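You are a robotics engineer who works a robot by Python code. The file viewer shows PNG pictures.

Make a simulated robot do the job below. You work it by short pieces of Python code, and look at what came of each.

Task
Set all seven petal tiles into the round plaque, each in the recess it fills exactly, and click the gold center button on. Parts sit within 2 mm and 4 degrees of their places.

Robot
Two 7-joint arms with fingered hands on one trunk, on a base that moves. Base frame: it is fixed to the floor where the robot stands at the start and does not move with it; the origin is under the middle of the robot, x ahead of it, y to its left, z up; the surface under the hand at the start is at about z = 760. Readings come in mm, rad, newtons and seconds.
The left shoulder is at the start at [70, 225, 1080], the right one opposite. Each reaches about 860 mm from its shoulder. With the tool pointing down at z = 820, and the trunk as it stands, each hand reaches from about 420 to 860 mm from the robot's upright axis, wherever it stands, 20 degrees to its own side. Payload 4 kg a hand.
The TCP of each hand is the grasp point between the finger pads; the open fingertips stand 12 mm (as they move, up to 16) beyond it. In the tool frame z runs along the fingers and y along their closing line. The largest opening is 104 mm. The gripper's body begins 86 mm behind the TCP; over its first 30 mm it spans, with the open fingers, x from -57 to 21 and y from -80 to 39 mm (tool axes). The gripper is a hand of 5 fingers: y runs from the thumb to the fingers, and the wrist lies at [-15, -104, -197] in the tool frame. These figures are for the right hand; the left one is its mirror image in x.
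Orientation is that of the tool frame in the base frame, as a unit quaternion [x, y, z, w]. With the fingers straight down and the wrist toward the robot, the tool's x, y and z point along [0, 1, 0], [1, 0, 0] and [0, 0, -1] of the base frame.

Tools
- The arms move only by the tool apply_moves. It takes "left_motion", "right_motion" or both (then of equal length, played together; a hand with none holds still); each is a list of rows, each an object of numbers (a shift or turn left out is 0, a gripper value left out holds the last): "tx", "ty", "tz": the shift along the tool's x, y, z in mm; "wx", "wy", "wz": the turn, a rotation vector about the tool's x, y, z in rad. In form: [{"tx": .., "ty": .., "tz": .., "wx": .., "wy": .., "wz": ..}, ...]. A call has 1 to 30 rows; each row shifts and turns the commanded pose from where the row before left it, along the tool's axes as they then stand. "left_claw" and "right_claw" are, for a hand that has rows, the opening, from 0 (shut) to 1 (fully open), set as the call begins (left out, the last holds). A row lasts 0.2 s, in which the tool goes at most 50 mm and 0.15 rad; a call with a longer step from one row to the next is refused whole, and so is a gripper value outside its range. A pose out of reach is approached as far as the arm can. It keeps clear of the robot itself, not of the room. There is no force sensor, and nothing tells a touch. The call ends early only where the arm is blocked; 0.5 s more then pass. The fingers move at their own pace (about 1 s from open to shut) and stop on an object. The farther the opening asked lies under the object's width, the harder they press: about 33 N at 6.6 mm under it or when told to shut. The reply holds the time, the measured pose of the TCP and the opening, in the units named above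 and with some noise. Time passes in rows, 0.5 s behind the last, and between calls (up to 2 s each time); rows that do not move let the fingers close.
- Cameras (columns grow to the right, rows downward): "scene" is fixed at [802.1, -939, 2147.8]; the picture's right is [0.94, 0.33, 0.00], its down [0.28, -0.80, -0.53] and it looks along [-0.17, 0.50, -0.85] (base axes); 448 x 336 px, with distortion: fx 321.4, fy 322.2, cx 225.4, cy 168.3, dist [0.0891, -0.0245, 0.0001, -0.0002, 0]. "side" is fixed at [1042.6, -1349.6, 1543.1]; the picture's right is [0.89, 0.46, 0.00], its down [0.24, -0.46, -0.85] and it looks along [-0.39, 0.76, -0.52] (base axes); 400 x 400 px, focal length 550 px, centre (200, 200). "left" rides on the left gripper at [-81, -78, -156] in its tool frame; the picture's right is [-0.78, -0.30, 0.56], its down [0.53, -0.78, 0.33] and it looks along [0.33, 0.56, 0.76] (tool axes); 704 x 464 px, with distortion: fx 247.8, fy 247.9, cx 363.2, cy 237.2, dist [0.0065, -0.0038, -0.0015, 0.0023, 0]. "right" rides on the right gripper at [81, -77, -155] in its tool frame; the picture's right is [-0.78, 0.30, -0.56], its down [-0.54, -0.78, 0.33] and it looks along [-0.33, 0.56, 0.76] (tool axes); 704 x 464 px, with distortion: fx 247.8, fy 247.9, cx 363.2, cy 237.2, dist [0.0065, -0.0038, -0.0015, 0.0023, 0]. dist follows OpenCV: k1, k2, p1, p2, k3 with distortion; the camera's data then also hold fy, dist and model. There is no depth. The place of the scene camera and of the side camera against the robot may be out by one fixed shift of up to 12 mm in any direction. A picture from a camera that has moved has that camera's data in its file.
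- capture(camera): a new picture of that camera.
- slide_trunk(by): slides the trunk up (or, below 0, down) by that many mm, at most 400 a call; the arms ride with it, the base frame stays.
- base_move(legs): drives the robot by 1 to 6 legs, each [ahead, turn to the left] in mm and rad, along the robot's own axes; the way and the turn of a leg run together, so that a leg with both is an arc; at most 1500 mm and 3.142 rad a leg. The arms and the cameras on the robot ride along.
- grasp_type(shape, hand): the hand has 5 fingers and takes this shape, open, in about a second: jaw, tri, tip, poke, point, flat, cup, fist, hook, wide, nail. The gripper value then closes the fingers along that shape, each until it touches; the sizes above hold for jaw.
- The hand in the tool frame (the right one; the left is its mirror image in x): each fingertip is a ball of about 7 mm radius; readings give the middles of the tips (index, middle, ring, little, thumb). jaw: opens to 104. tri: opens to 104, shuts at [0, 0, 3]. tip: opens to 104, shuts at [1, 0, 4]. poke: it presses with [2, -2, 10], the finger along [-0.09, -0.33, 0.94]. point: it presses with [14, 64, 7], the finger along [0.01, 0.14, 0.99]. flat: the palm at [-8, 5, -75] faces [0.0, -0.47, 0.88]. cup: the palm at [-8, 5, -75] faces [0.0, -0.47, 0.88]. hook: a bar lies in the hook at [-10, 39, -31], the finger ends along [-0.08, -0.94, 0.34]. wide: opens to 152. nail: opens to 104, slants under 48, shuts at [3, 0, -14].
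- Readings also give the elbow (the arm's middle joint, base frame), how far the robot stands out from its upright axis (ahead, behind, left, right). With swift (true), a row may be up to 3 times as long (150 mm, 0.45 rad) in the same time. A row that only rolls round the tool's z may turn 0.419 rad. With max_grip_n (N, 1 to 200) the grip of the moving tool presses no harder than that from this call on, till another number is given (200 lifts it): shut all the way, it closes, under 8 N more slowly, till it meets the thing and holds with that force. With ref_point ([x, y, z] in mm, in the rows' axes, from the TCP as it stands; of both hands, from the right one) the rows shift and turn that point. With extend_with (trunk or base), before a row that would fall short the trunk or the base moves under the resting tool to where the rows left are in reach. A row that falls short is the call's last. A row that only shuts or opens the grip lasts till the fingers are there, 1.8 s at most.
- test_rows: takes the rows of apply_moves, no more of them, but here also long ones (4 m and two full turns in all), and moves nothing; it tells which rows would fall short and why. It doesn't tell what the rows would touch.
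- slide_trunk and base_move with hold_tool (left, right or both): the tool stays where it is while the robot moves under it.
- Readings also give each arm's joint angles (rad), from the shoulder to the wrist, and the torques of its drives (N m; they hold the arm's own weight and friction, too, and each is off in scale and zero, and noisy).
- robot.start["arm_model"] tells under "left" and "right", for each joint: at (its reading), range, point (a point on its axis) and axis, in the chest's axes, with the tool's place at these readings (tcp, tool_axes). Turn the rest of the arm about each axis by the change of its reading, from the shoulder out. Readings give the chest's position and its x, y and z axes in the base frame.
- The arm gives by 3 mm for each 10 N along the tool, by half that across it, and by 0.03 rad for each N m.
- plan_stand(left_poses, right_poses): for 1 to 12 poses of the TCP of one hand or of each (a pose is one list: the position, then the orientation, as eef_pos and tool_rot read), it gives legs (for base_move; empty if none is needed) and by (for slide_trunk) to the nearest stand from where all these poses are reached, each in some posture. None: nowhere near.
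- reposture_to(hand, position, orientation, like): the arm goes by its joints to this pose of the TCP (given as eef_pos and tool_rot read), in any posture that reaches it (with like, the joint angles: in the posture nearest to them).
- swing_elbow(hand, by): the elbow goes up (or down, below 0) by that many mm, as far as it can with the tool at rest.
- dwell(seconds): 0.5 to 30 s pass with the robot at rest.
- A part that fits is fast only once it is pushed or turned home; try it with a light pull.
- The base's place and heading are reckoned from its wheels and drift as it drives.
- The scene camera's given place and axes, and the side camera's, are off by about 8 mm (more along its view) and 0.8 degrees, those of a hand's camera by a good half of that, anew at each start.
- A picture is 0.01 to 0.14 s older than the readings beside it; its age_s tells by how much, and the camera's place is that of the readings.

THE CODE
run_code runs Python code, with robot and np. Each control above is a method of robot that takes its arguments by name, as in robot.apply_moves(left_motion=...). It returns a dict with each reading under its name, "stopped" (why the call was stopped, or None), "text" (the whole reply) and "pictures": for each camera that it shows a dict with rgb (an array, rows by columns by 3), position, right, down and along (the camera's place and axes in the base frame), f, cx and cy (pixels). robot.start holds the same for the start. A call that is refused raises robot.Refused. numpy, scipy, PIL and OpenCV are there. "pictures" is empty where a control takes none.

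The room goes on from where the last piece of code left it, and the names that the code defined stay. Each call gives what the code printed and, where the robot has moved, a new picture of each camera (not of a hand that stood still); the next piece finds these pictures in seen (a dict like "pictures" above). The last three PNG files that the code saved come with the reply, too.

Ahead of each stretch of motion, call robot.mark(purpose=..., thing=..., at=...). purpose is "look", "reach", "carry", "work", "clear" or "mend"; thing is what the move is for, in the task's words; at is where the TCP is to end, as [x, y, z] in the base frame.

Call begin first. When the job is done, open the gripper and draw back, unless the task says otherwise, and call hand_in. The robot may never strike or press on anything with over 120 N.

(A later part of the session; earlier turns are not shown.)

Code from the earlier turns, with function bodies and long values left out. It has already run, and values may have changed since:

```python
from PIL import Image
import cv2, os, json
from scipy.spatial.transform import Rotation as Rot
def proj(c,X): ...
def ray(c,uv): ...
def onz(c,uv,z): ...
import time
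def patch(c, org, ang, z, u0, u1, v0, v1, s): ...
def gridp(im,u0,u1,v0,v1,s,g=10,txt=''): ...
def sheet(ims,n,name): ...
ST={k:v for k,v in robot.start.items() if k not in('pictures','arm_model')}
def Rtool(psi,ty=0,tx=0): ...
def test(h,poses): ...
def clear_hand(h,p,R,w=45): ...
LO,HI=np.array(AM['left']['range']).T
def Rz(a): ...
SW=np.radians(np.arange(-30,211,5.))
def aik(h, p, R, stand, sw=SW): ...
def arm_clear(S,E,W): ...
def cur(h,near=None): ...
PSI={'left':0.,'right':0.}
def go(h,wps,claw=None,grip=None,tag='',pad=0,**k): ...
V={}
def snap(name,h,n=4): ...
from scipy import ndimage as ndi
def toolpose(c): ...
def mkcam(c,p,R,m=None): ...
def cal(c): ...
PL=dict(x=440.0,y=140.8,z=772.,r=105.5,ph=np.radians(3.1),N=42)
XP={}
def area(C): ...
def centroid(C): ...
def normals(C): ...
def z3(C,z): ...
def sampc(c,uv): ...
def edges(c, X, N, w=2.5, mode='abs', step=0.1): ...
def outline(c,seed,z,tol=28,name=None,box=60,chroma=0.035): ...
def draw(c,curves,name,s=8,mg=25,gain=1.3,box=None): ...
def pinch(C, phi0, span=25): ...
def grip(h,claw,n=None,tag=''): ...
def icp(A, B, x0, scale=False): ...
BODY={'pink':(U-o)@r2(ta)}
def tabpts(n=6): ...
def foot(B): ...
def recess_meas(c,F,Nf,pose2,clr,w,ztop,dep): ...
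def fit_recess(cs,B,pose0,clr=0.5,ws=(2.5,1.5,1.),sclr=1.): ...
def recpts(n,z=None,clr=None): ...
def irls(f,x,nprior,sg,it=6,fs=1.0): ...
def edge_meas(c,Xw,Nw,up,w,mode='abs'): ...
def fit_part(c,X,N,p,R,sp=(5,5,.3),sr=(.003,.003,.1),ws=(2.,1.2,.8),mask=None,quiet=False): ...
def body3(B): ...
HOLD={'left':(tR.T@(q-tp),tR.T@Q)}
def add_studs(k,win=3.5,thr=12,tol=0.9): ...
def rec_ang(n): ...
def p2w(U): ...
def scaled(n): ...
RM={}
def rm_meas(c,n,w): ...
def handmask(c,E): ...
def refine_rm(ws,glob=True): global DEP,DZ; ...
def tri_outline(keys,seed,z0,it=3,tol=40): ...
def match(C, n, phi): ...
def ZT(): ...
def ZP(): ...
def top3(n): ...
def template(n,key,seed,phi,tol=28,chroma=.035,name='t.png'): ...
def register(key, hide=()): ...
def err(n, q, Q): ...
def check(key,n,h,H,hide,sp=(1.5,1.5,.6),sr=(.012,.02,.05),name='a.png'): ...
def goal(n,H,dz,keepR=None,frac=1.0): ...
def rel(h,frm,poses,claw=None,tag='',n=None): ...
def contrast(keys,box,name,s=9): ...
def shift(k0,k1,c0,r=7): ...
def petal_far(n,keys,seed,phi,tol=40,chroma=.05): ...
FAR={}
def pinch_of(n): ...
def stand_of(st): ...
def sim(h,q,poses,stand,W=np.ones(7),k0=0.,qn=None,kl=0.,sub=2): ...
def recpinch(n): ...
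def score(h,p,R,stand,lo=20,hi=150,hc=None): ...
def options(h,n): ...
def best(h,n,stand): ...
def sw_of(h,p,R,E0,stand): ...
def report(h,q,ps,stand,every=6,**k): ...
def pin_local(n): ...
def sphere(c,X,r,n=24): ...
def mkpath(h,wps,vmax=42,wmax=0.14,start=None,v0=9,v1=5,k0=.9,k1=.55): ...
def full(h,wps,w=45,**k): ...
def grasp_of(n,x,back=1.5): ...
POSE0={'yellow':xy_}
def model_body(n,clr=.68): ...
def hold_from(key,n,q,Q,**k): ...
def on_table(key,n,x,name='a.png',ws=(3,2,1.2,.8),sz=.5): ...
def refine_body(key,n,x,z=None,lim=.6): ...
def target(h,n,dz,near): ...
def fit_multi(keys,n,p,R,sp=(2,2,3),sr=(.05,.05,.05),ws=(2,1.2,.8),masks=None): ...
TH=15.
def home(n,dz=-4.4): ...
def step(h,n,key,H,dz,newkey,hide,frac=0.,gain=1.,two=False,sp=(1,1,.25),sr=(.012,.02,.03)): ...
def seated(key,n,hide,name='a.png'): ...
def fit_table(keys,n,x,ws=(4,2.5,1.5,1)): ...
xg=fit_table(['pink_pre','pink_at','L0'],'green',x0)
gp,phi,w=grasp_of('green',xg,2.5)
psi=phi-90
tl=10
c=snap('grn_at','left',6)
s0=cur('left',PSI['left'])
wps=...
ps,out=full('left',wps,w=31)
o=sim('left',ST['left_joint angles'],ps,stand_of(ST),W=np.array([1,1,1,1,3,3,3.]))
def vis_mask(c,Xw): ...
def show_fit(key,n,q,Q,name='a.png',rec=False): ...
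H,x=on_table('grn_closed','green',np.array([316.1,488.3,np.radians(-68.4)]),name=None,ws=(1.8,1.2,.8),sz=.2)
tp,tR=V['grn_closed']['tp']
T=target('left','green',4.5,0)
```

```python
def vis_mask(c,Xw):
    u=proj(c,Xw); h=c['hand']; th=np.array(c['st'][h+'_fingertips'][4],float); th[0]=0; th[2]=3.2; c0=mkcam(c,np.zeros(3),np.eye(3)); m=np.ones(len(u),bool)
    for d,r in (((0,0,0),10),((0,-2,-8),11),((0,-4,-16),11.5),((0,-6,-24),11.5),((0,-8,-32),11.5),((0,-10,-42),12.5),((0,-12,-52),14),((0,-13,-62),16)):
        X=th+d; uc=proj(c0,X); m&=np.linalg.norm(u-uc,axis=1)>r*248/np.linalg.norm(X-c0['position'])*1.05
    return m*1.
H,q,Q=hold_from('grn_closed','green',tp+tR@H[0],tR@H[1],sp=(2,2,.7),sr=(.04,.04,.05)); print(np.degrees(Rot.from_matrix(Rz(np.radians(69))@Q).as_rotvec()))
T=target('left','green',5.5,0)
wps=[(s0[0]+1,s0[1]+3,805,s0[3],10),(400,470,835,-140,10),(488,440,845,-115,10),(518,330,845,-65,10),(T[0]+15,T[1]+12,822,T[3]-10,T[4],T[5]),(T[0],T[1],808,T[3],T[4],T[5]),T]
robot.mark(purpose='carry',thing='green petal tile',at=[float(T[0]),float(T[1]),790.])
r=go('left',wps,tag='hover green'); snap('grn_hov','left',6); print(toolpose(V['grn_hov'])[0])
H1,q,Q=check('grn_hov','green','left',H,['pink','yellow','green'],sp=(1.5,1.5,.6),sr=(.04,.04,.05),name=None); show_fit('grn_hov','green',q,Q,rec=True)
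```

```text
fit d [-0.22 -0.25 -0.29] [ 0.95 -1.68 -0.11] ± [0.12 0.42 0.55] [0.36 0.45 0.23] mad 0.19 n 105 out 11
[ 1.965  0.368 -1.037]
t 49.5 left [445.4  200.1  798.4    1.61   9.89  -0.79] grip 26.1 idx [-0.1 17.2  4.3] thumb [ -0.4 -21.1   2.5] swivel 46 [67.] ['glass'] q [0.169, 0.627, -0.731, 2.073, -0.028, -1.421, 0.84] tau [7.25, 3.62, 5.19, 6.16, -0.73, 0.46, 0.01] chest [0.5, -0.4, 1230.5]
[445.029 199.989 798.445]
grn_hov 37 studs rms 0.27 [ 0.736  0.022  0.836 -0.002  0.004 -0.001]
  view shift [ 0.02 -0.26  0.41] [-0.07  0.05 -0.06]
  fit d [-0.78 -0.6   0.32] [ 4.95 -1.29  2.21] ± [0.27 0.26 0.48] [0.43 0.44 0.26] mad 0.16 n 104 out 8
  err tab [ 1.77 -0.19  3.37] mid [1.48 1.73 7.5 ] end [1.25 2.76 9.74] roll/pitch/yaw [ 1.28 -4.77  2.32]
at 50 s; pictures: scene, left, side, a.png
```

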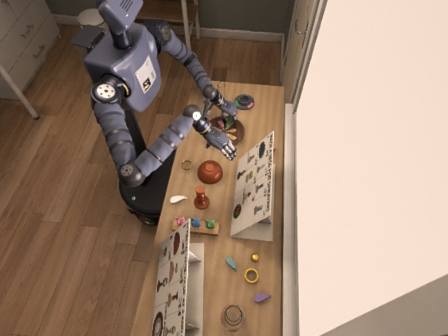

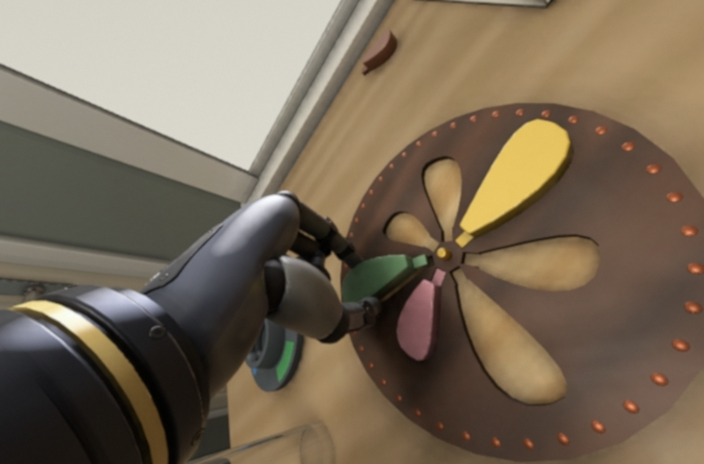

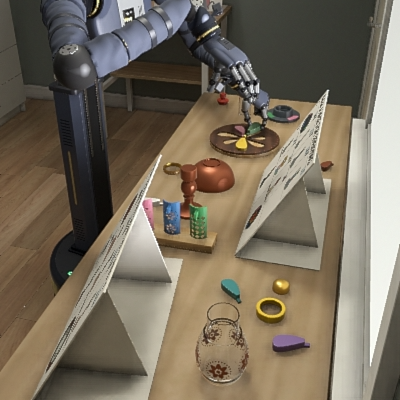

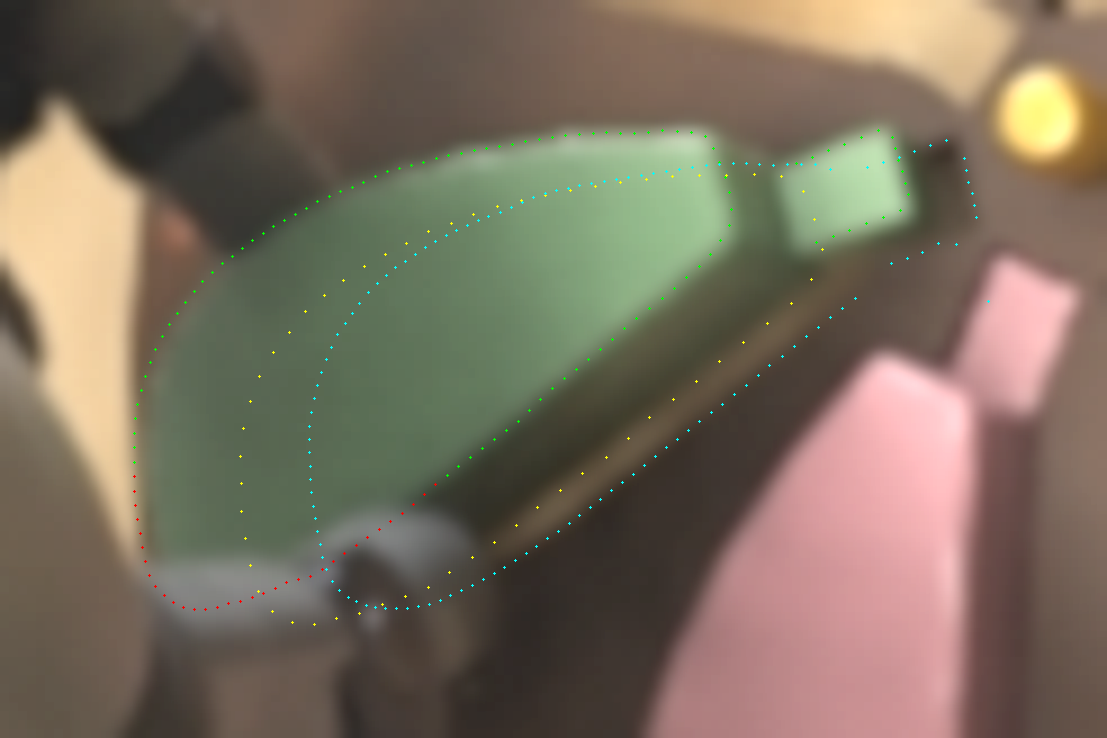

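```python
MODE=dict(green=np.array([-1.2,1.6,-.25]),teal=np.array([-1.1,.8,.5]),purple=np.array([.3,-1.2,1.3]),brown=np.array([1.5,-2.,.5]),pink='abs',yellow='abs',white=np.array([.1,.4,.9]))
def fit_part(c,X,N,p,R,sp=(5,5,.3),sr=(.003,.003,.1),ws=(2.,1.2,.8),mask=None,quiet=False,mode='abs'):
    x=np.zeros(6); ctr=X.mean(0); sg=np.r_[sp,sr]; pc=p+R@ctr
    def P(x): Q=Rot.from_rotvec(x[3:]).as_matrix()@R; return pc+x[:3]-Q@ctr,Q
    for w in ws:
        q,Q=P(x); E,n,wt=edge_meas(c,q+X@Q.T,N@Q.T,Q[:,2],w,mode)
        if mask is not None: wt=wt*mask
        def f(x): q,Q=P(x); return np.r_[((proj(c,q+X@Q.T)-E)*n).sum(1)*wt/0.4,x/sg]
        x,rr,sd_=irls(f,x,6,sg)
    q,Q=P(x); e=rr[:-6]*.4/np.maximum(wt,1e-6); ok=wt>.3
    if not quiet: print('  fit d',x[:3].round(2),np.degrees(x[3:]).round(2),'±',sd_[:3].round(2),np.degrees(sd_[3:]).round(2),'mad %.2f'%np.median(np.abs(e[ok])),'n',ok.sum(),'out',(np.abs(e[ok])>.6).sum())
    return q,Q
def hold_from(key,n,q,Q,**k):
    c=V[key]; tp,tR=c.get('tp') or toolpose(c); X,N=top3(n); q,Q=fit_part(cal(c),X,N,q,Q,mask=vis_mask(cal(c),q+X@Q.T),mode=MODE[n],**k); return (tR.T@(q-tp),tR.T@Q),q,Q
def check(key,n,h,H,hide,sp=(1.5,1.5,.6),sr=(.012,.02,.05),name='a.png',reg=True):
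    tp,tR=register(key,hide) if reg else V[key]['tp']; H2,q,Q=hold_from(key,n,tp+tR@H[0],tR@H[1],sp=sp,sr=sr); err(n,q,Q)
    if name: show_fit(key,n,q,Q,name,rec=True)
    return H2,q,Q
BODY['green']=model_body('green')
Ha,x=on_table('grn_at','green',xg,name=None); Hb,x=on_table('grn_closed','green',x,name=None,sz=.2)
tp,tR=V['grn_closed']['tp']; Hc,q,Q=hold_from('grn_closed','green',tp+tR@Hb[0],tR@Hb[1],sp=(2,2,.7),sr=(.04,.04,.05)); show_fit('grn_closed','green',q,Q,'b.png')
hide=['pink','yellow','green']
H1,q,Q=check('grn_hov','green','left',Hb,hide,sp=(1.5,1.5,.5),sr=(.03,.03,.05),reg=False)
_=check('grn_hov','green','left',Hb,hide,sp=(3,3,3),sr=(.1,.1,.1),reg=False,name=None)
c=V['grn_hov']; m=c['rgbf'][240:325,330:445]@MODE['green']; Image.fromarray(cv2.resize(np.clip(m*2+100,0,255).astype(np.uint8),None,fx=9,fy=9,interpolation=cv2.INTER_CUBIC)).save('c.png')
```

```text
fit d [ 0.51 -0.2  -0.38] [0.04 0.   0.1 ] ± [0.09 0.26 0.34] [0.11 0.11 0.19] mad 0.31 n 138 out 11
  pose [315.8 488.4] -68.22 z 759.32 widest in tool [-0.6 -1.8 15.8] phi -56.2
  fit d [-0.36  0.13 -0.07] [ 0.04 -0.01 -1.5 ] ± [0.11 0.17 0.2 ] [0.11 0.11 0.27] mad 0.41 n 100 out 17
  pose [316.6 489.1] -69.73 z 759.63 widest in tool [-0.9 -1.2 15.5] phi -57.7
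  fit d [-0.2   0.02 -0.29] [ 1.79 -0.96 -0.54] ± [0.17 0.46 0.62] [0.59 0.78 0.38] mad 0.28 n 100 out 12
  fit d [-0.41 -0.64 -0.03] [2.64 0.81 0.63] ± [0.25 0.24 0.43] [0.44 0.5  0.31] mad 0.14 n 105 out 10
  err tab [0.56 0.6  4.91] mid [0.47 1.41 7.05] end [0.39 1.85 8.22] roll/pitch/yaw [ 0.89 -2.46  0.97]
  fit d [-0.25 -0.5  -0.31] [2.98 0.91 0.75] ± [0.53 0.48 0.92] [0.58 0.58 0.32] mad 0.14 n 105 out 9
  err tab [0.82 0.45 4.42] mid [0.72 1.35 6.83] end [0.63 1.83 8.15] roll/pitch/yaw [ 1.06 -2.77  1.09]
at 50 s; pictures: b.png, a.png, c.png
```

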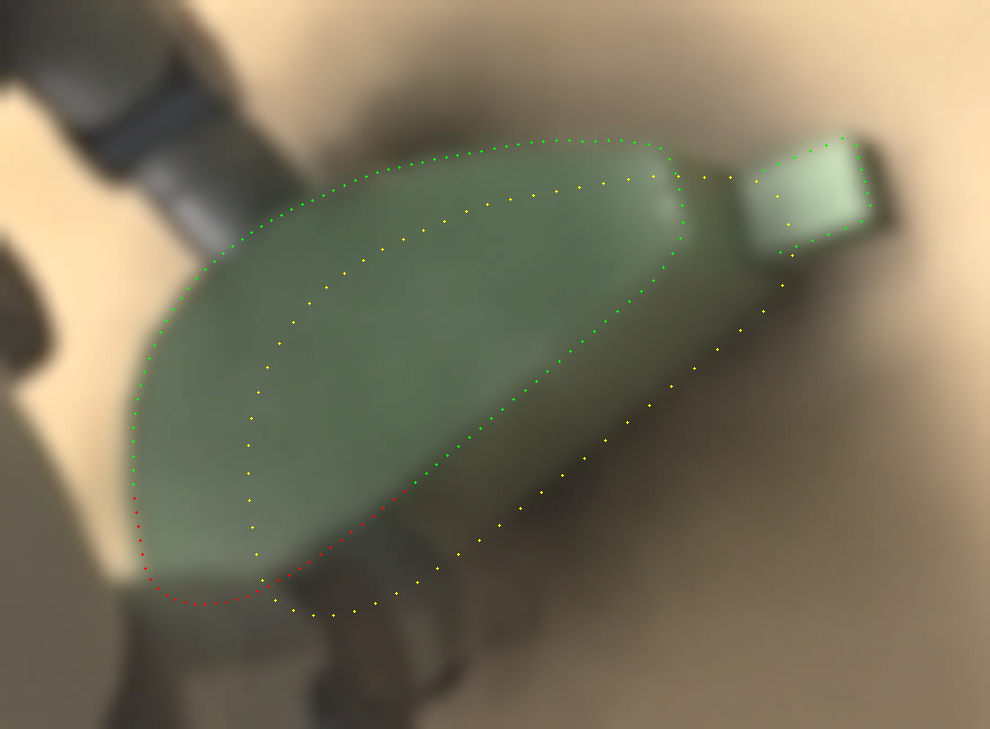

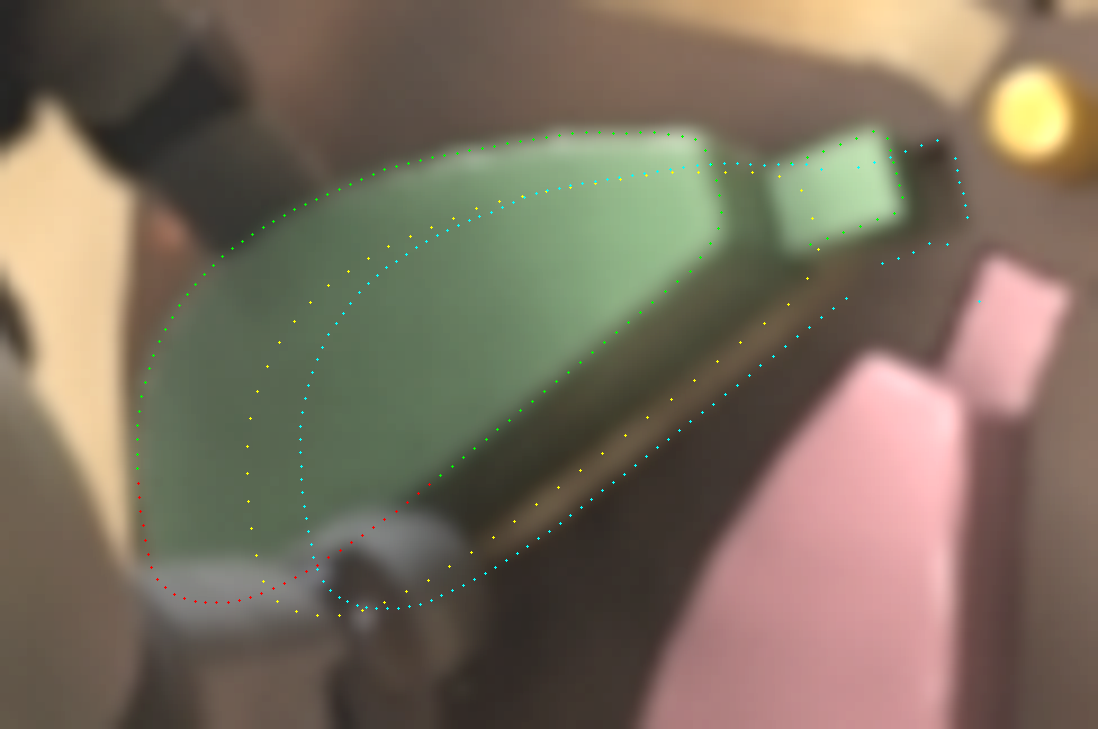

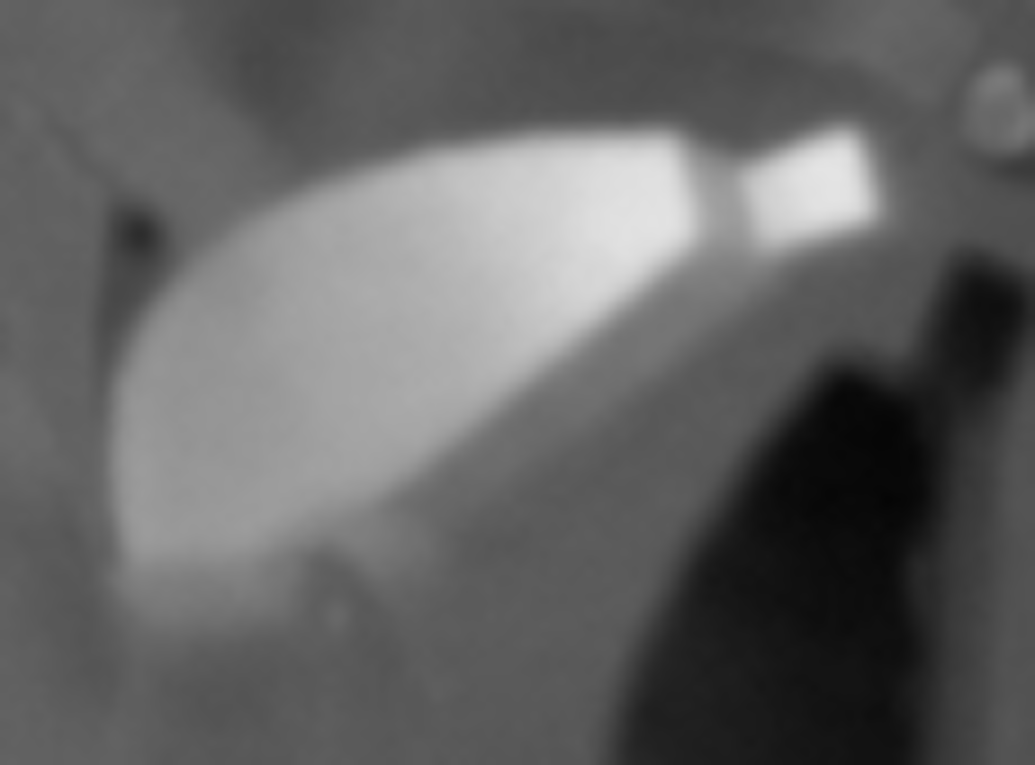

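```python
H2=step('left','green','grn_hov',H1,2.0,'grn_low',hide,frac=.6)
```

```text
move [ 1.3  -0.4  -5.03] [-0.95 -1.56 -0.18]
t 50.1 left [446.8  199.2  793.4    0.55   8.19  -0.93] grip 25.8 idx [-0.1 17.2  4.3] thumb [ -0.4 -21.1   2.5] swivel 47 [64.] ['glass'] q [0.161, 0.637, -0.723, 2.061, -0.002, -1.368, 0.838] tau [7.14, 4.32, 5.14, 6.4, -0.73, 0.49, 0.09] chest [0.4, -0.1, 1230.5]
grn_low 40 studs rms 0.32 [ 1.03  -0.383  0.27   0.     0.006 -0.   ]
  view shift [-0.07 -0.29 -0.17] [-0.01  0.12 -0.03]
  fit d [-0.07  0.21  0.05] [ 0.46 -0.27  0.38] ± [0.15 0.14 0.24] [0.35 0.45 0.28] mad 0.10 n 105 out 6
  err tab [-0.16 -0.67  0.57] mid [-0.19 -0.41  1.76] end [-0.21 -0.27  2.4 ] roll/pitch/yaw [ 0.34 -1.37  0.31]
  miss [ 0.49 -0.58 -0.52]
at 50 s; pictures: scene, left, side, a.png
```

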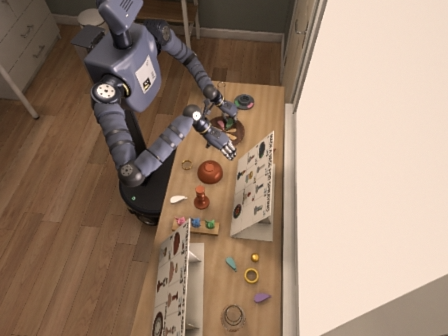

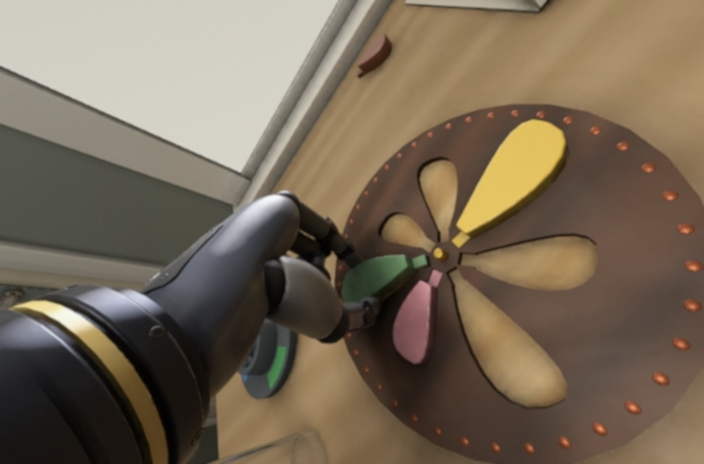

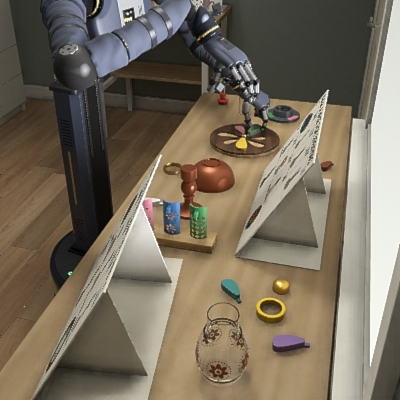

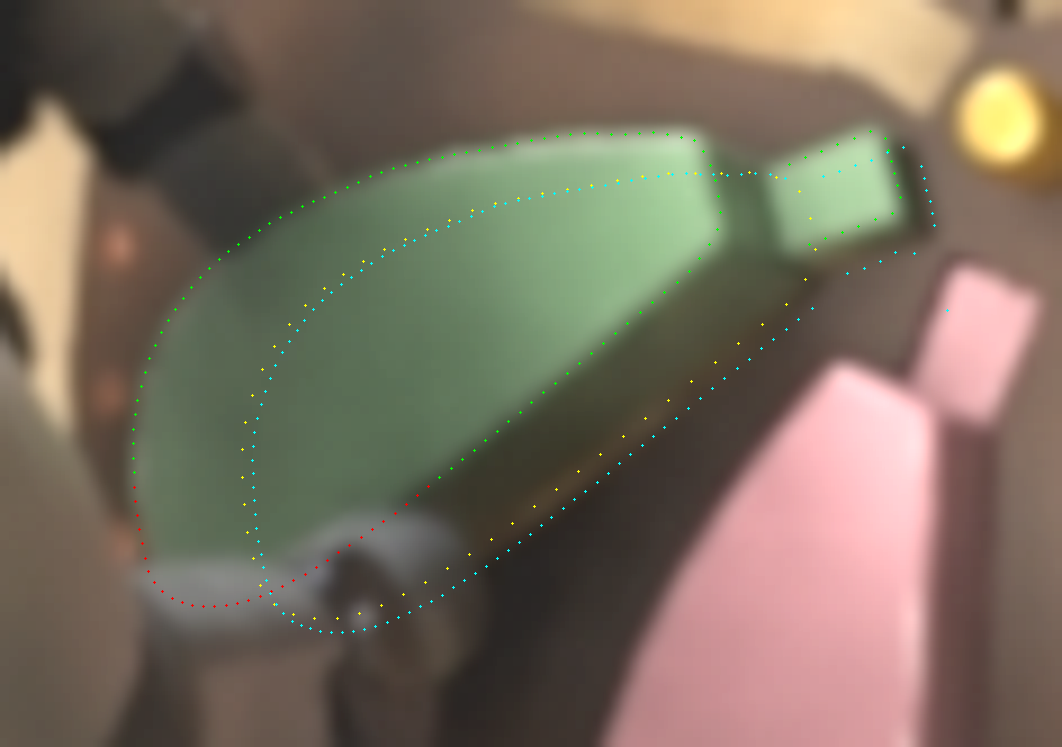

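```python
H3=step('left','green','grn_low',H2,-1.3,'grn_in',hide,two=True); print(V['grn_in']['tp'][0])
```

```text
move [-0.34  0.25 -2.89] [-0.31  0.   -0.  ]
t 51.0 left [446.1  197.7  791.     0.64   8.18  -0.94] grip 25.8 idx [ 0.  18.3  4. ] thumb [ -0.4 -21.1   2.5] swivel 47 [64.] ['glass'] q [0.155, 0.637, -0.723, 2.056, -0.005, -1.36, 0.84] tau [7.17, 4.23, 5.01, 4.96, -0.74, 0.16, 0.01] chest [0.3, -0.8, 1230.6]
grn_in 37 studs rms 0.30 [ 0.904  1.216  0.194 -0.     0.004 -0.   ]
  view shift [ 0.12  1.23 -0.16] [-0.03  0.05 -0.01]
  fit d [-0.14 -0.41  0.06] [ 1.61 -0.02 -0.52] ± [0.15 0.14 0.24] [0.38 0.46 0.28] mad 0.16 n 105 out 9
  err tab [-0.16  0.45 -2.85] mid [-0.22  0.27 -0.31] end [-0.25  0.17  1.07] roll/pitch/yaw [ 0.66 -2.96 -0.19]
  miss [-0.3  -0.09  0.46]
[446.201 198.91  790.862]
at 51 s; pictures: scene, side, a.png
```

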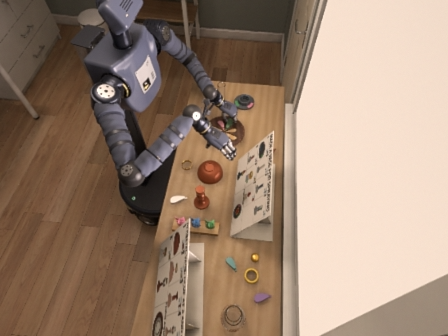

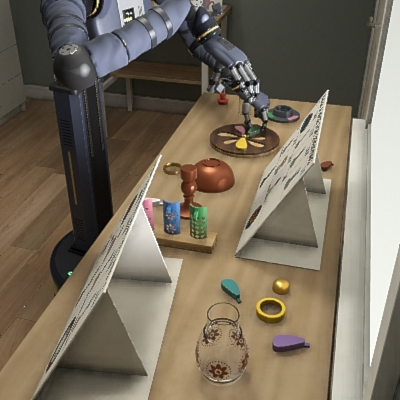

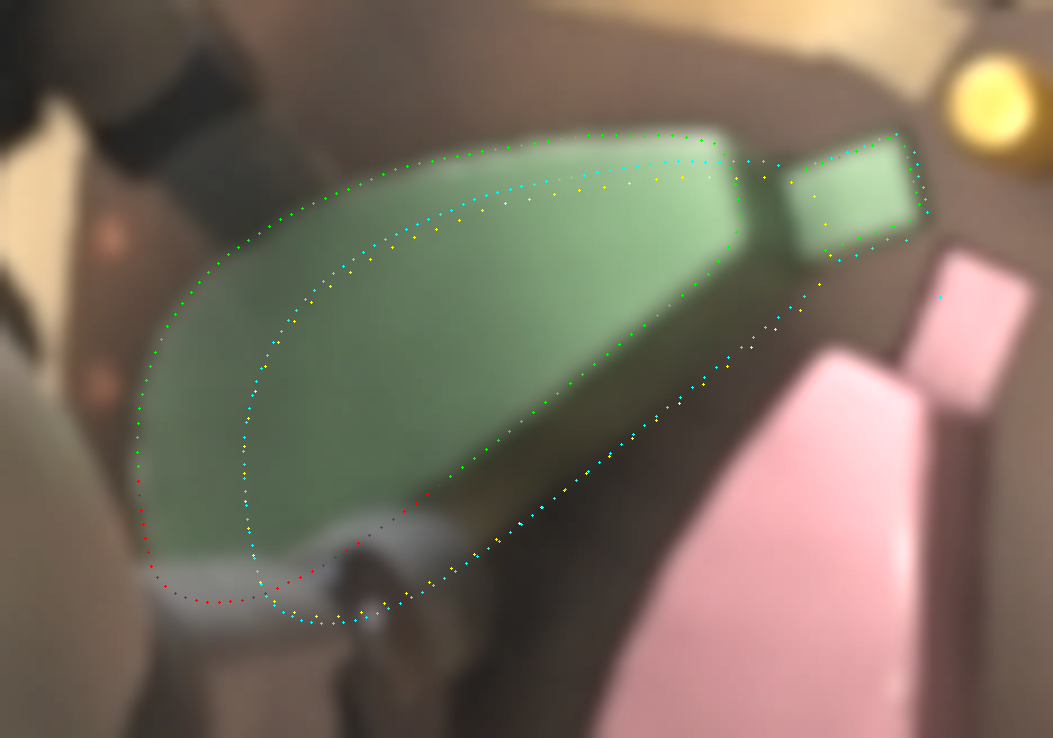

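```python
A=home('green')[1]; frm=V['grn_in']['tp']; p,R=frm; d=A@np.array([-1.1,.15,0])
r=rel('left',frm,[(p+d*.5+(0,0,.8),R),(p+d+(0,0,.8),R),(p+d+(0,0,.8),R),(p+d-(0,0,.4),R)],tag='grn_in2'); snap('grn_in2','left',6)
H4,q,Q=check('grn_in2','green','left',H3,hide,sp=(1,1,.4),sr=(.015,.03,.03)); print(d,V['grn_in2']['tp'][0]-p)
```

```text
t 52.0 left [445.7  197.5  790.8    0.64   8.18  -0.94] grip 25.8 idx [ 0.  18.3  4. ] thumb [ -0.4 -21.1   2.5] swivel 47 [64.] ['glass'] q [0.155, 0.637, -0.723, 2.056, -0.007, -1.36, 0.84] tau [6.14, 3.49, 4.29, 5.34, -0.67, 0.28, 0.02] chest [0.2, -0.5, 1230.6]
grn_in2 36 studs rms 0.32 [ 0.869  1.158  0.148  0.     0.004 -0.   ]
  view shift [ 0.1   1.26 -0.15] [-0.01  0.05 -0.01]
  fit d [ 0.21  0.4  -0.08] [-0.75  0.4   0.22] ± [0.21 0.18 0.35] [0.4  0.5  0.29] mad 0.13 n 105 out 6
  err tab [-0.19  0.62 -2.55] mid [-0.22  0.62 -0.69] end [-0.24  0.63  0.34] roll/pitch/yaw [ 0.89 -2.15  0.03]
[-0.38  -1.043  0.   ] [-0.42  -0.164 -0.144]
at 52 s; pictures: scene, side, a.png
```

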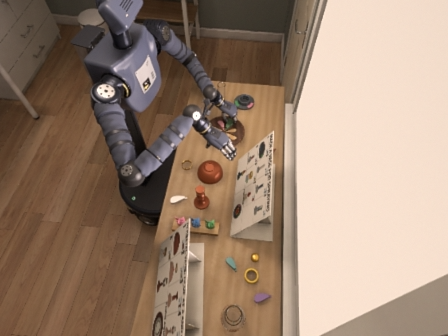

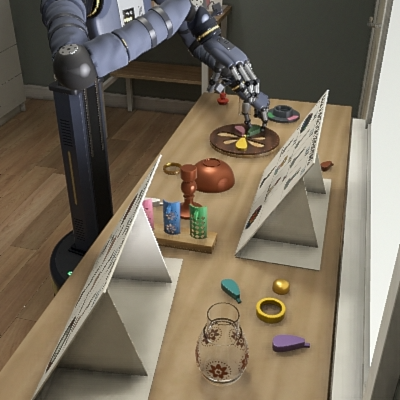

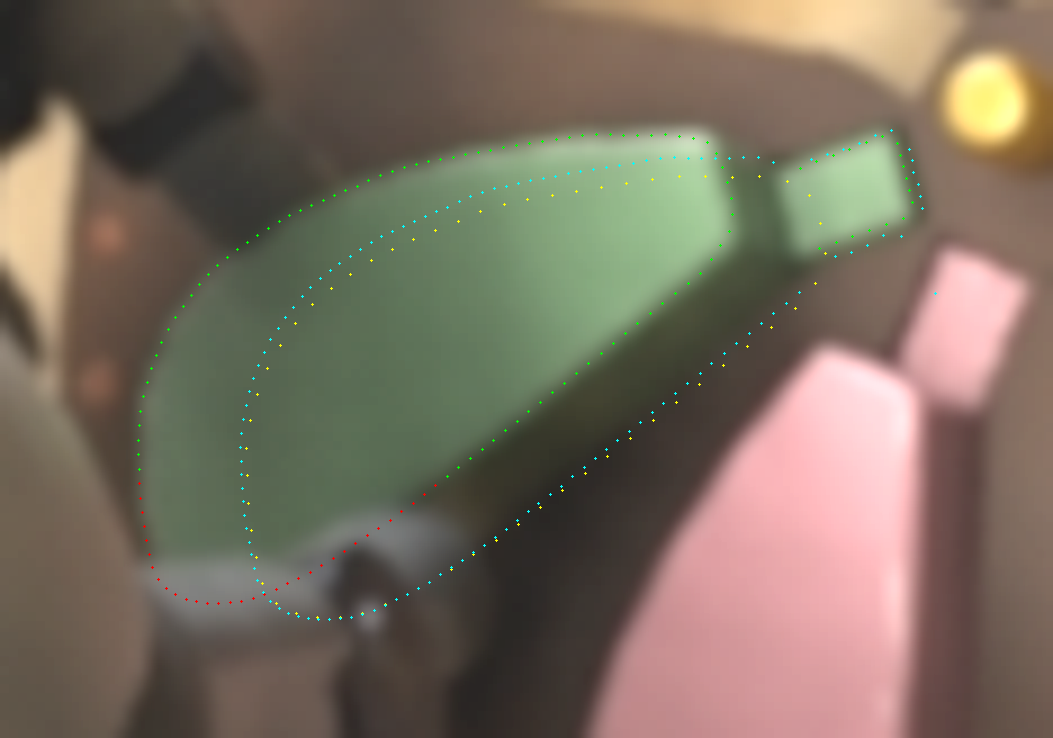

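```python
def seated(key,n,hide,name='a.png'):
    register(key,hide); c=cal(V[key]); p,A=home(n); X,N=top3(n)
    q,Q=fit_part(c,X,N,p,A,sp=(.7,.7,3),sr=(.08,.05,.02),ws=(2.5,1.5,1,.8),mask=vis_mask(c,p+X@A.T),mode=MODE[n]); err(n,q,Q)
    if name: draw(c,[(p+X@A.T,(0,255,0)),(z3(p2w(RM[n][0]),ZP()),(0,255,255))],name,s=9,mg=14)
robot.mark(purpose='clear',thing='green petal tile',at=[445.8,198.5,790.7])
r=grip('left',0.39,None,'release green'); snap('grn_rel','left',6); seated('grn_rel','green',hide)
```

```text
t 53.5 left [445.8  197.5  791.     0.63   8.26  -0.86] grip 40.6 idx [-0.6 27.   3.5] thumb [  0.1 -30.3   3.4] swivel 47 [64.] ['glass'] q [0.157, 0.637, -0.723, 2.056, -0.005, -1.361, 0.838] tau [6.17, 4.05, 4.26, 5.53, -0.26, 0.21, 0.03] chest [0.3, -0.4, 1230.5]
grn_rel 36 studs rms 0.29 [ 0.896  1.243  0.248 -0.001  0.004 -0.   ]
  view shift [ 0.1  1.2 -0.1] [-0.04  0.06 -0.01]
  fit d [ 0.36 -0.16  0.33] [0.41 0.41 0.07] ± [0.3  0.29 0.56] [0.45 0.46 0.25] mad 0.13 n 128 out 7
  err tab [ 0.   -0.32 -4.29] mid [ 0.   -0.26 -4.  ] end [-0.   -0.23 -3.83] roll/pitch/yaw [ 0.49 -0.32  0.07]
at 54 s; pictures: scene, left, side, a.png
```

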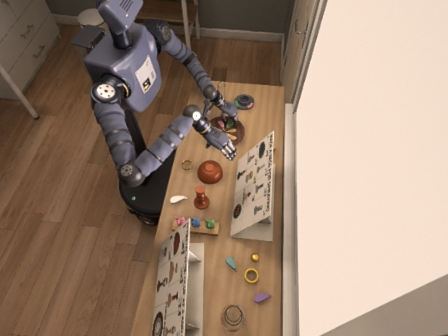

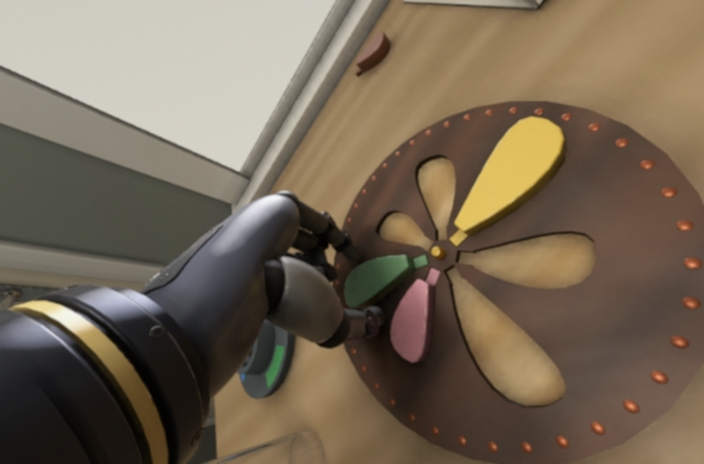

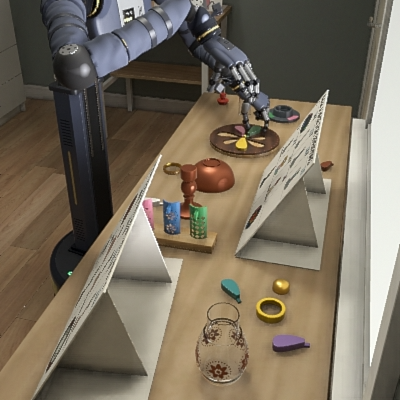

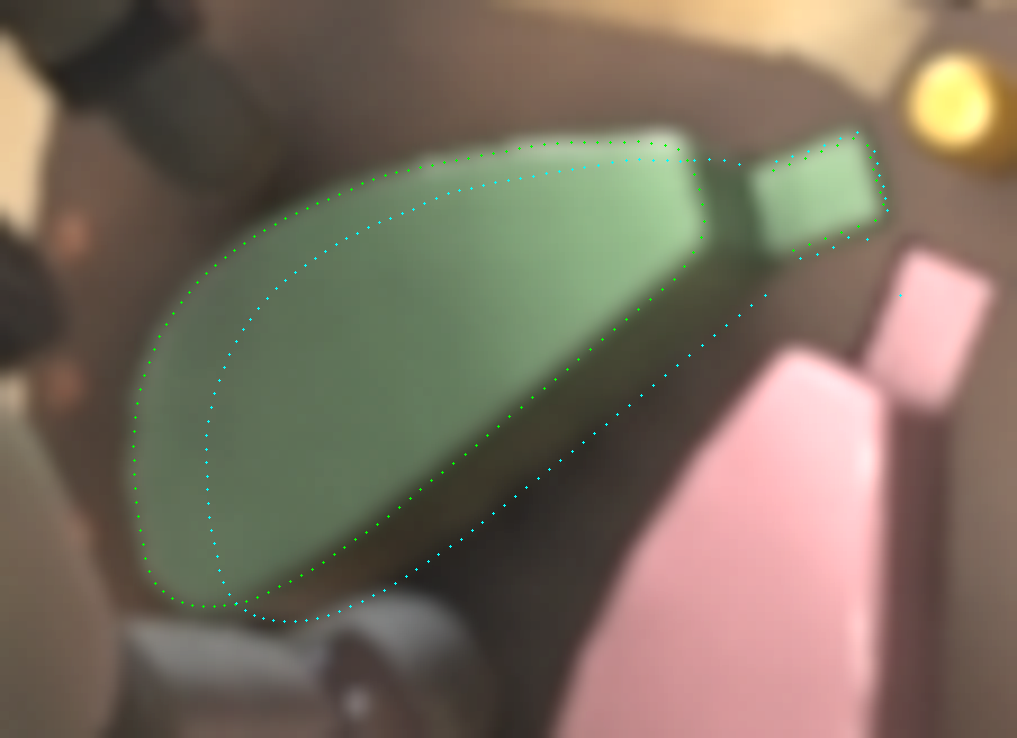

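```python
nv=np.array([.975,.222,0]); tv=np.array([.222,-.975,0])
X=onz(cal(V['pink_at2']),(183,39),760)[0]; print('far corner',X,X@nv,X@tv,'left corner',XP['tF']@nv,XP['tF']@tv)
c=cal(V['grn_at'])
for nm,uv in dict(shelf=(566,333),stretch0=(531,236),legfoot=(556,258),shelf2=(604,440)).items():
    p,v=ray(c,uv); o=[]
    for tt in (-400,-370):
        s=(tt-p@tv)/(v[0]@tv); X=p+v[0]*s; o.append((round(X@nv-214),round(X[2])))
    print(nm,o,'floor',(onz(c,uv,0)[0]@nv-214).round(),(onz(c,uv,0)[0]@tv).round())
V['yel_hov']['hand']='left'
xw=FAR['white'][0][:3]; 
ims=[gridp(patch(cal(V[k]),xw[:2],np.degrees(xw[2]),ZT()+TH,0,105,-30,30,5),0,105,-30,30,5,txt=k) for k in ('R0','R2','pink_at2','pink_pre')]
sheet(ims,2,'a.png')
gp,phi,w=grasp_of('white',xw,2.5); print(gp,phi,w); psi=phi+90; rp=recpinch('white'); pe=np.degrees(PL['ph']+rec_ang('white'))+13+90-360; print(psi,pe)
s0=cur('left',PSI['left']); q=np.array(ST['left_joint angles'])
legs=[[(s0[0],s0[1],815,s0[3],s0[4]),(400,60,860,-20,4),(345,-150,865,-42),(gp[0]-2,gp[1]+12,830,psi),(gp[0],gp[1],800,psi),(gp[0],gp[1],775.8,psi)],
      [(gp[0]-1,gp[1]+3,810,psi),(335,-200,850,psi-6),(345,0,845,pe+8),(rp[0],rp[1],812,pe),(*rp,pe)]]
for w_ in legs:
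    ps,out=mkpath('left',w_,start=s0); s0=out[-1]; print(len(ps),min(clear_hand('left',p,R) for p,R in ps),end=''); q=report('left',q,ps,stand_of(ST),W=np.array([1,1,1,1,2,2,2.]))
print(test('left',[((400,60,860),Rtool(-20)),((*gp,776),Rtool(psi)),((335,-200,850),Rtool(psi)),(rp,Rtool(pe))])['text'].split('\n')[0])
```

```text
far corner [  674.314 -2018.194   760.   ] 209.4172233731823 2117.437058393827 left corner 212.3873315923847 -426.2657762274197
shelf [(271, 155), (278, -143)] floor 274.0 -384.0
stretch0 [(57, 252), (-19, -9)] floor -16.0 -371.0
legfoot [(22, -224), (-68, -670)] floor 67.0 -415.0
shelf2 [(497, 60), (594, -275)] floor 515.0 -395.0
[ 348.894 -338.793] -138.20413522770474 32.424899758811804
-48.20413522770474 -76.37943869237927
19 (42, 'bowl')   arm clearance (68, 'glass', 0) limit margin (np.float64(-0.11), 'J2', 16) swivel [46, 28, 20, 18, 18] q [ 0.46 -0.51 -1.26  0.98 -0.02 -1.02  0.54]
17 (43, 'bowl')   arm clearance (47, 'glass', 16) limit margin (np.float64(-0.11), 'J2', 0) swivel [18, 26, 62, 68] q [ 0.31  0.88 -0.88  2.02  1.11 -0.93 -0.56]
left hand would fall short: row 2, 3 (row 2: the arm would meet the robot's body; short by 68.0 mm and 0.087 rad; another posture of the arm reaches the last pose; with extend_with the robot looks for a place from which the rows are in reach)
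at 54 s; pictures: scene, side, a.png
```

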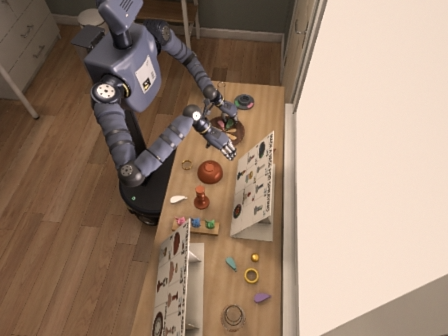

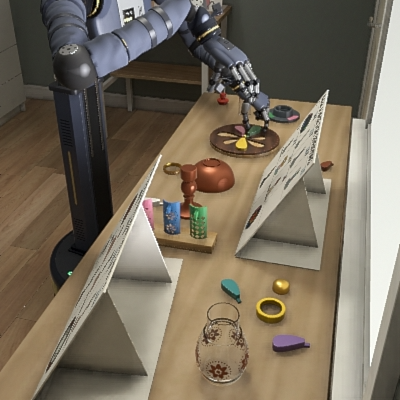

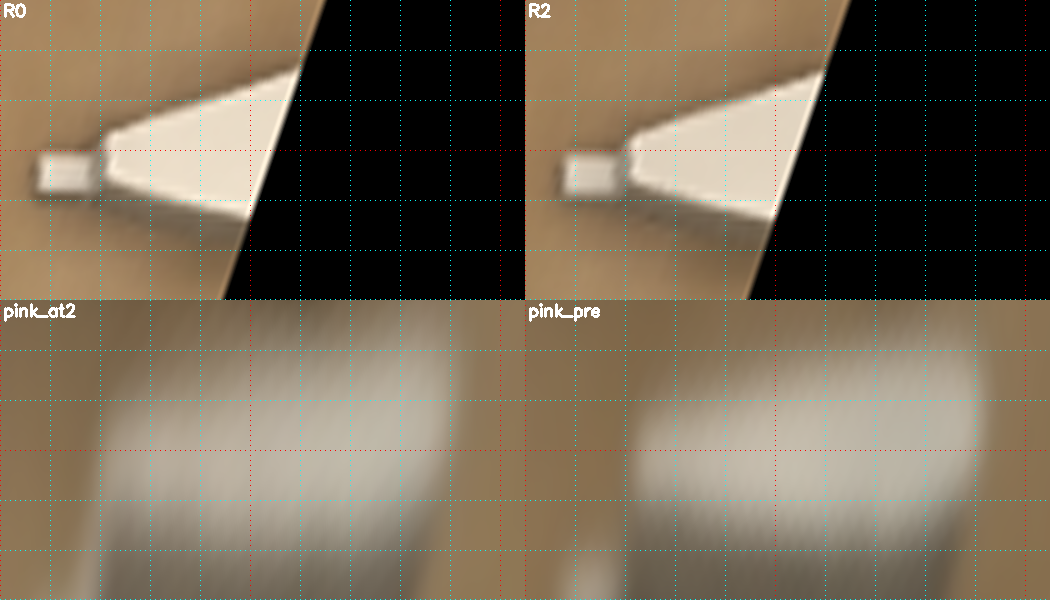

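```python
POSE0['white']=xw; POSE0['teal']=np.array([737,-569,np.radians(138.8)]); POSE0['purple']=np.array([902.3,-601.8,np.radians(-155)]); POSE0['brown']=np.array([732.5,130.2,np.radians(-113.9)])
def pk(n,sgn,near):
    gp,phi,w=grasp_of(n,POSE0[n],2.5); psi=(phi+sgn*90-near+180)%360-180+near
    a=PL['ph']+rec_ang(n); rp,ph2,_=grasp_of(n,np.array([PL['x'],PL['y'],a]),2.5); d=(ph2-phi+180)%360-180
    return gp,psi,rp,psi+d
for n,s,nr in (('teal',-1,60),('white',-1,130),('brown',1,0),('purple',1,-50)): print(n,pk(n,s,nr))
BTN=np.array([792.,-480.])
def legsB(tt=0,tp_=0,tb=-10):
    L=[]
    g,a,r,b=pk('teal',-1,60)
    L+=[('teal pick',[(g[0]+5,g[1]+8,900,a,tt),(g[0],g[1],810,a,tt),(*g,775.5,a,tt)]),('teal place',[(g[0],g[1]+3,830,a,tt),(660,-470,925,a+8,tt),(560,-300,935,a+35,tt),(460,-60,880,b-12,tt),(*r,815,b,tt),(*r,791,b,tt)])]
    g,a,r2_,b2=pk('white',-1,130)
    L+=[('white pick',[(*r,820,b,tt),(345,-100,860,145),(g[0]-3,g[1]+10,830,a),(*g,800,a),(*g,775.5,a)]),('white place',[(*g,810,a),(335,-200,850,a-8),(345,0,845,b2+8),(*r2_,815,b2),(*r2_,791,b2)])]
    g,a,r,b=pk('brown',1,0)
    L+=[('brown pick',[(*r2_,820,b2),(540,150,850,45,tb),(g[0]-10,g[1]+12,825,a,tb),(*g,800,a,tb),(*g,775.5,a,tb)]),('brown place',[(g[0]-3,g[1]+3,810,a,tb),(600,150,840,55,tb),(*r,815,b,tb),(*r,791,b,tb)])]
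    g,a,r2_,b2=pk('purple',1,-50)
    L+=[('purple pick',[(*r,820,b,tb),(500,-50,880,80),(590,-300,935,10),(740,-510,920,-40),(g[0]-8,g[1]+8,830,a,tp_),(*g,800,a,tp_),(*g,775.5,a,tp_)]),('purple place',[(g[0]-2,g[1]+2,820,a,tp_),(740,-510,920,-40,tp_),(590,-300,935,5,tp_),(510,-40,880,55,tp_),(*r2_,815,b2,tp_),(*r2_,791,b2,tp_)])]
    a=-30;b=45
    L+=[('btn pick',[(*r2_,820,b2),(510,-40,880,50),(590,-300,935,0),(740,-470,900,a),(*BTN,810,a,10),(*BTN,775,a,10)]),('btn place',[(*BTN,810,a,10),(730,-470,900,a,10),(590,-300,935,0,10),(480,-40,880,35,10),(PL['x'],PL['y'],830,b,10),(PL['x'],PL['y'],795,b,10)])]
    return L
s0=np.array([650,-380,1060,20,0,0.]); PATHS=[]
for nm,w in legsB():
    ps,out=mkpath('left',w,start=s0); s0=out[-1]; cl=[clear_hand('left',p,R) for p,R in ps]; print(nm,len(ps),min(cl),cl.index(min(cl))); PATHS.append((nm,ps))
def chest_clear(stand,S,E,W):
    t=np.linspace(0,1,6)[None,:,None]; X=np.concatenate([S+(E[:,None]-S)*(.6+.4*t),E[:,None]+(W-E[:,None])*t],1)
    Y=(X-(stand[0],stand[1],stand[3]))@Rz(np.radians(stand[2])); d=np.maximum(np.abs(Y-(20,0,-40))-(130,150,160),0); return np.linalg.norm(d,axis=2).min(1)-55
def stand_score(stand,every=3):
    worst=[]
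    for nm,ps in PATHS:
        ws=(999,)
        for p,R in ps[::every]+ps[-1:]:
            a=aik('left',p,R,stand)
            if a is None: return [(-999,nm)]
            q,E,S,W=a; mg=np.minimum(q-LO,HI-q)[:,:6].min(1); c,k=arm_clear(S,E,W); c=np.minimum(c,chest_clear(stand,S,E,W)+20)
            sc=np.minimum(np.minimum(np.minimum(c,mg*200),60),(q[0,3]-.35)*200); s=np.degrees(SW); sc=np.where((s>=10)&(s<=140),sc,-100)
            sm=ndi.minimum_filter1d(sc,7,mode='nearest'); ws=min(ws,(round(sm.max()),nm))
        worst.append(ws)
    return sorted(worst)[:3]
t0=time.time(); out=[]
for hd in (-50,-40,-30,-20,-10):
    for y in (-340,-400,-460):
        for nn in (70,120,170):
            x=(213-nn-.222*y)/.975
            for z in (1300,1350):
                w=stand_score((x,y,hd,z),5); out.append((w[0][0],round(x),y,hd,z,w))
print(time.time()-t0)
for o in sorted(out,key=lambda o:-o[0])[:16]: print(o)
```

```text
teal (array([ 694.131, -532.595]), np.float64(62.80000000000001), array([399.115,  89.896]), np.float64(156.04913273619223))
white (array([ 348.894, -338.793]), np.float64(131.79586477229526), array([365.253, 132.466]), np.float64(103.62056130762073))
brown (array([713.384,  85.046]), np.float64(-9.400000000000006), array([476.608, 157.241]), np.float64(130.83484702190648))
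purple (array([ 848.817, -628.288]), np.float64(-51.5), array([487.661, 110.727]), np.float64(78.40627559333507))
teal pick 13 (31, 'card2') 9
teal place 24 (30, 'card2') 1
white pick 16 (34, 'stenc') 15
white place 17 (43, 'bowl') 7
brown pick 20 (31, 'card1') 19
brown place 23 (37, 'card1') 0
purple pick 32 (18, 'yring') 31
purple place 27 (21, 'yring') 0
btn pick 24 (14, 'card1') 23
btn place 25 (17, 'card1') 0
20.674126148223877
(-18, 200, -460, -20, 1300, [(-18, 'btn pick'), (-16, 'btn place'), (-16, 'purple pick')])
(-21, 200, -460, -30, 1350, [(-21, 'brown pick'), (-16, 'btn place'), (-15, 'white place')])
(-22, 149, -460, -30, 1300, [(-22, 'teal place'), (-10, 'white pick'), (-8, 'btn place')])
(-24, 251, -460, -10, 1300, [(-24, 'btn pick'), (-21, 'purple pick'), (-21, 'purple place')])
(-26, 186, -400, -30, 1300, [(-26, 'white place'), (-24, 'btn pick'), (-22, 'purple place')])
(-29, 200, -460, -30, 1300, [(-29, 'teal place'), (-27, 'btn place'), (-27, 'purple pick')])
(-29, 238, -400, -20, 1300, [(-29, 'btn pick'), (-29, 'white place'), (-28, 'purple place')])
(-30, 135, -400, -40, 1300, [(-30, 'white place'), (-29, 'teal place'), (-14, 'btn pick')])
(-34, 238, -400, -30, 1350, [(-34, 'white place'), (-29, 'btn place'), (-23, 'btn pick')])
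(-35, 173, -340, -50, 1350, [(-35, 'btn place'), (-35, 'white place'), (-33, 'btn pick')])
(-35, 122, -340, -50, 1300, [(-35, 'white place'), (-34, 'teal place'), (-28, 'btn place')])
(-35, 173, -340, -40, 1300, [(-35, 'white place'), (-34, 'btn place'), (-28, 'brown pick')])
(-35, 224, -340, -30, 1300, [(-35, 'white place'), (-34, 'btn place'), (-28, 'purple place')])
(-38, 135, -400, -50, 1300, [(-38, 'teal pick'), (-35, 'btn place'), (-35, 'white place')])
(-38, 224, -340, -40, 1350, [(-38, 'white place'), (-35, 'btn place'), (-32, 'btn pick')])
(-38, 200, -460, -40, 1300, [(-38, 'teal pick'), (-35, 'btn pick'), (-35, 'btn place')])
at 54 s; pictures: none, as the robot has not moved
```

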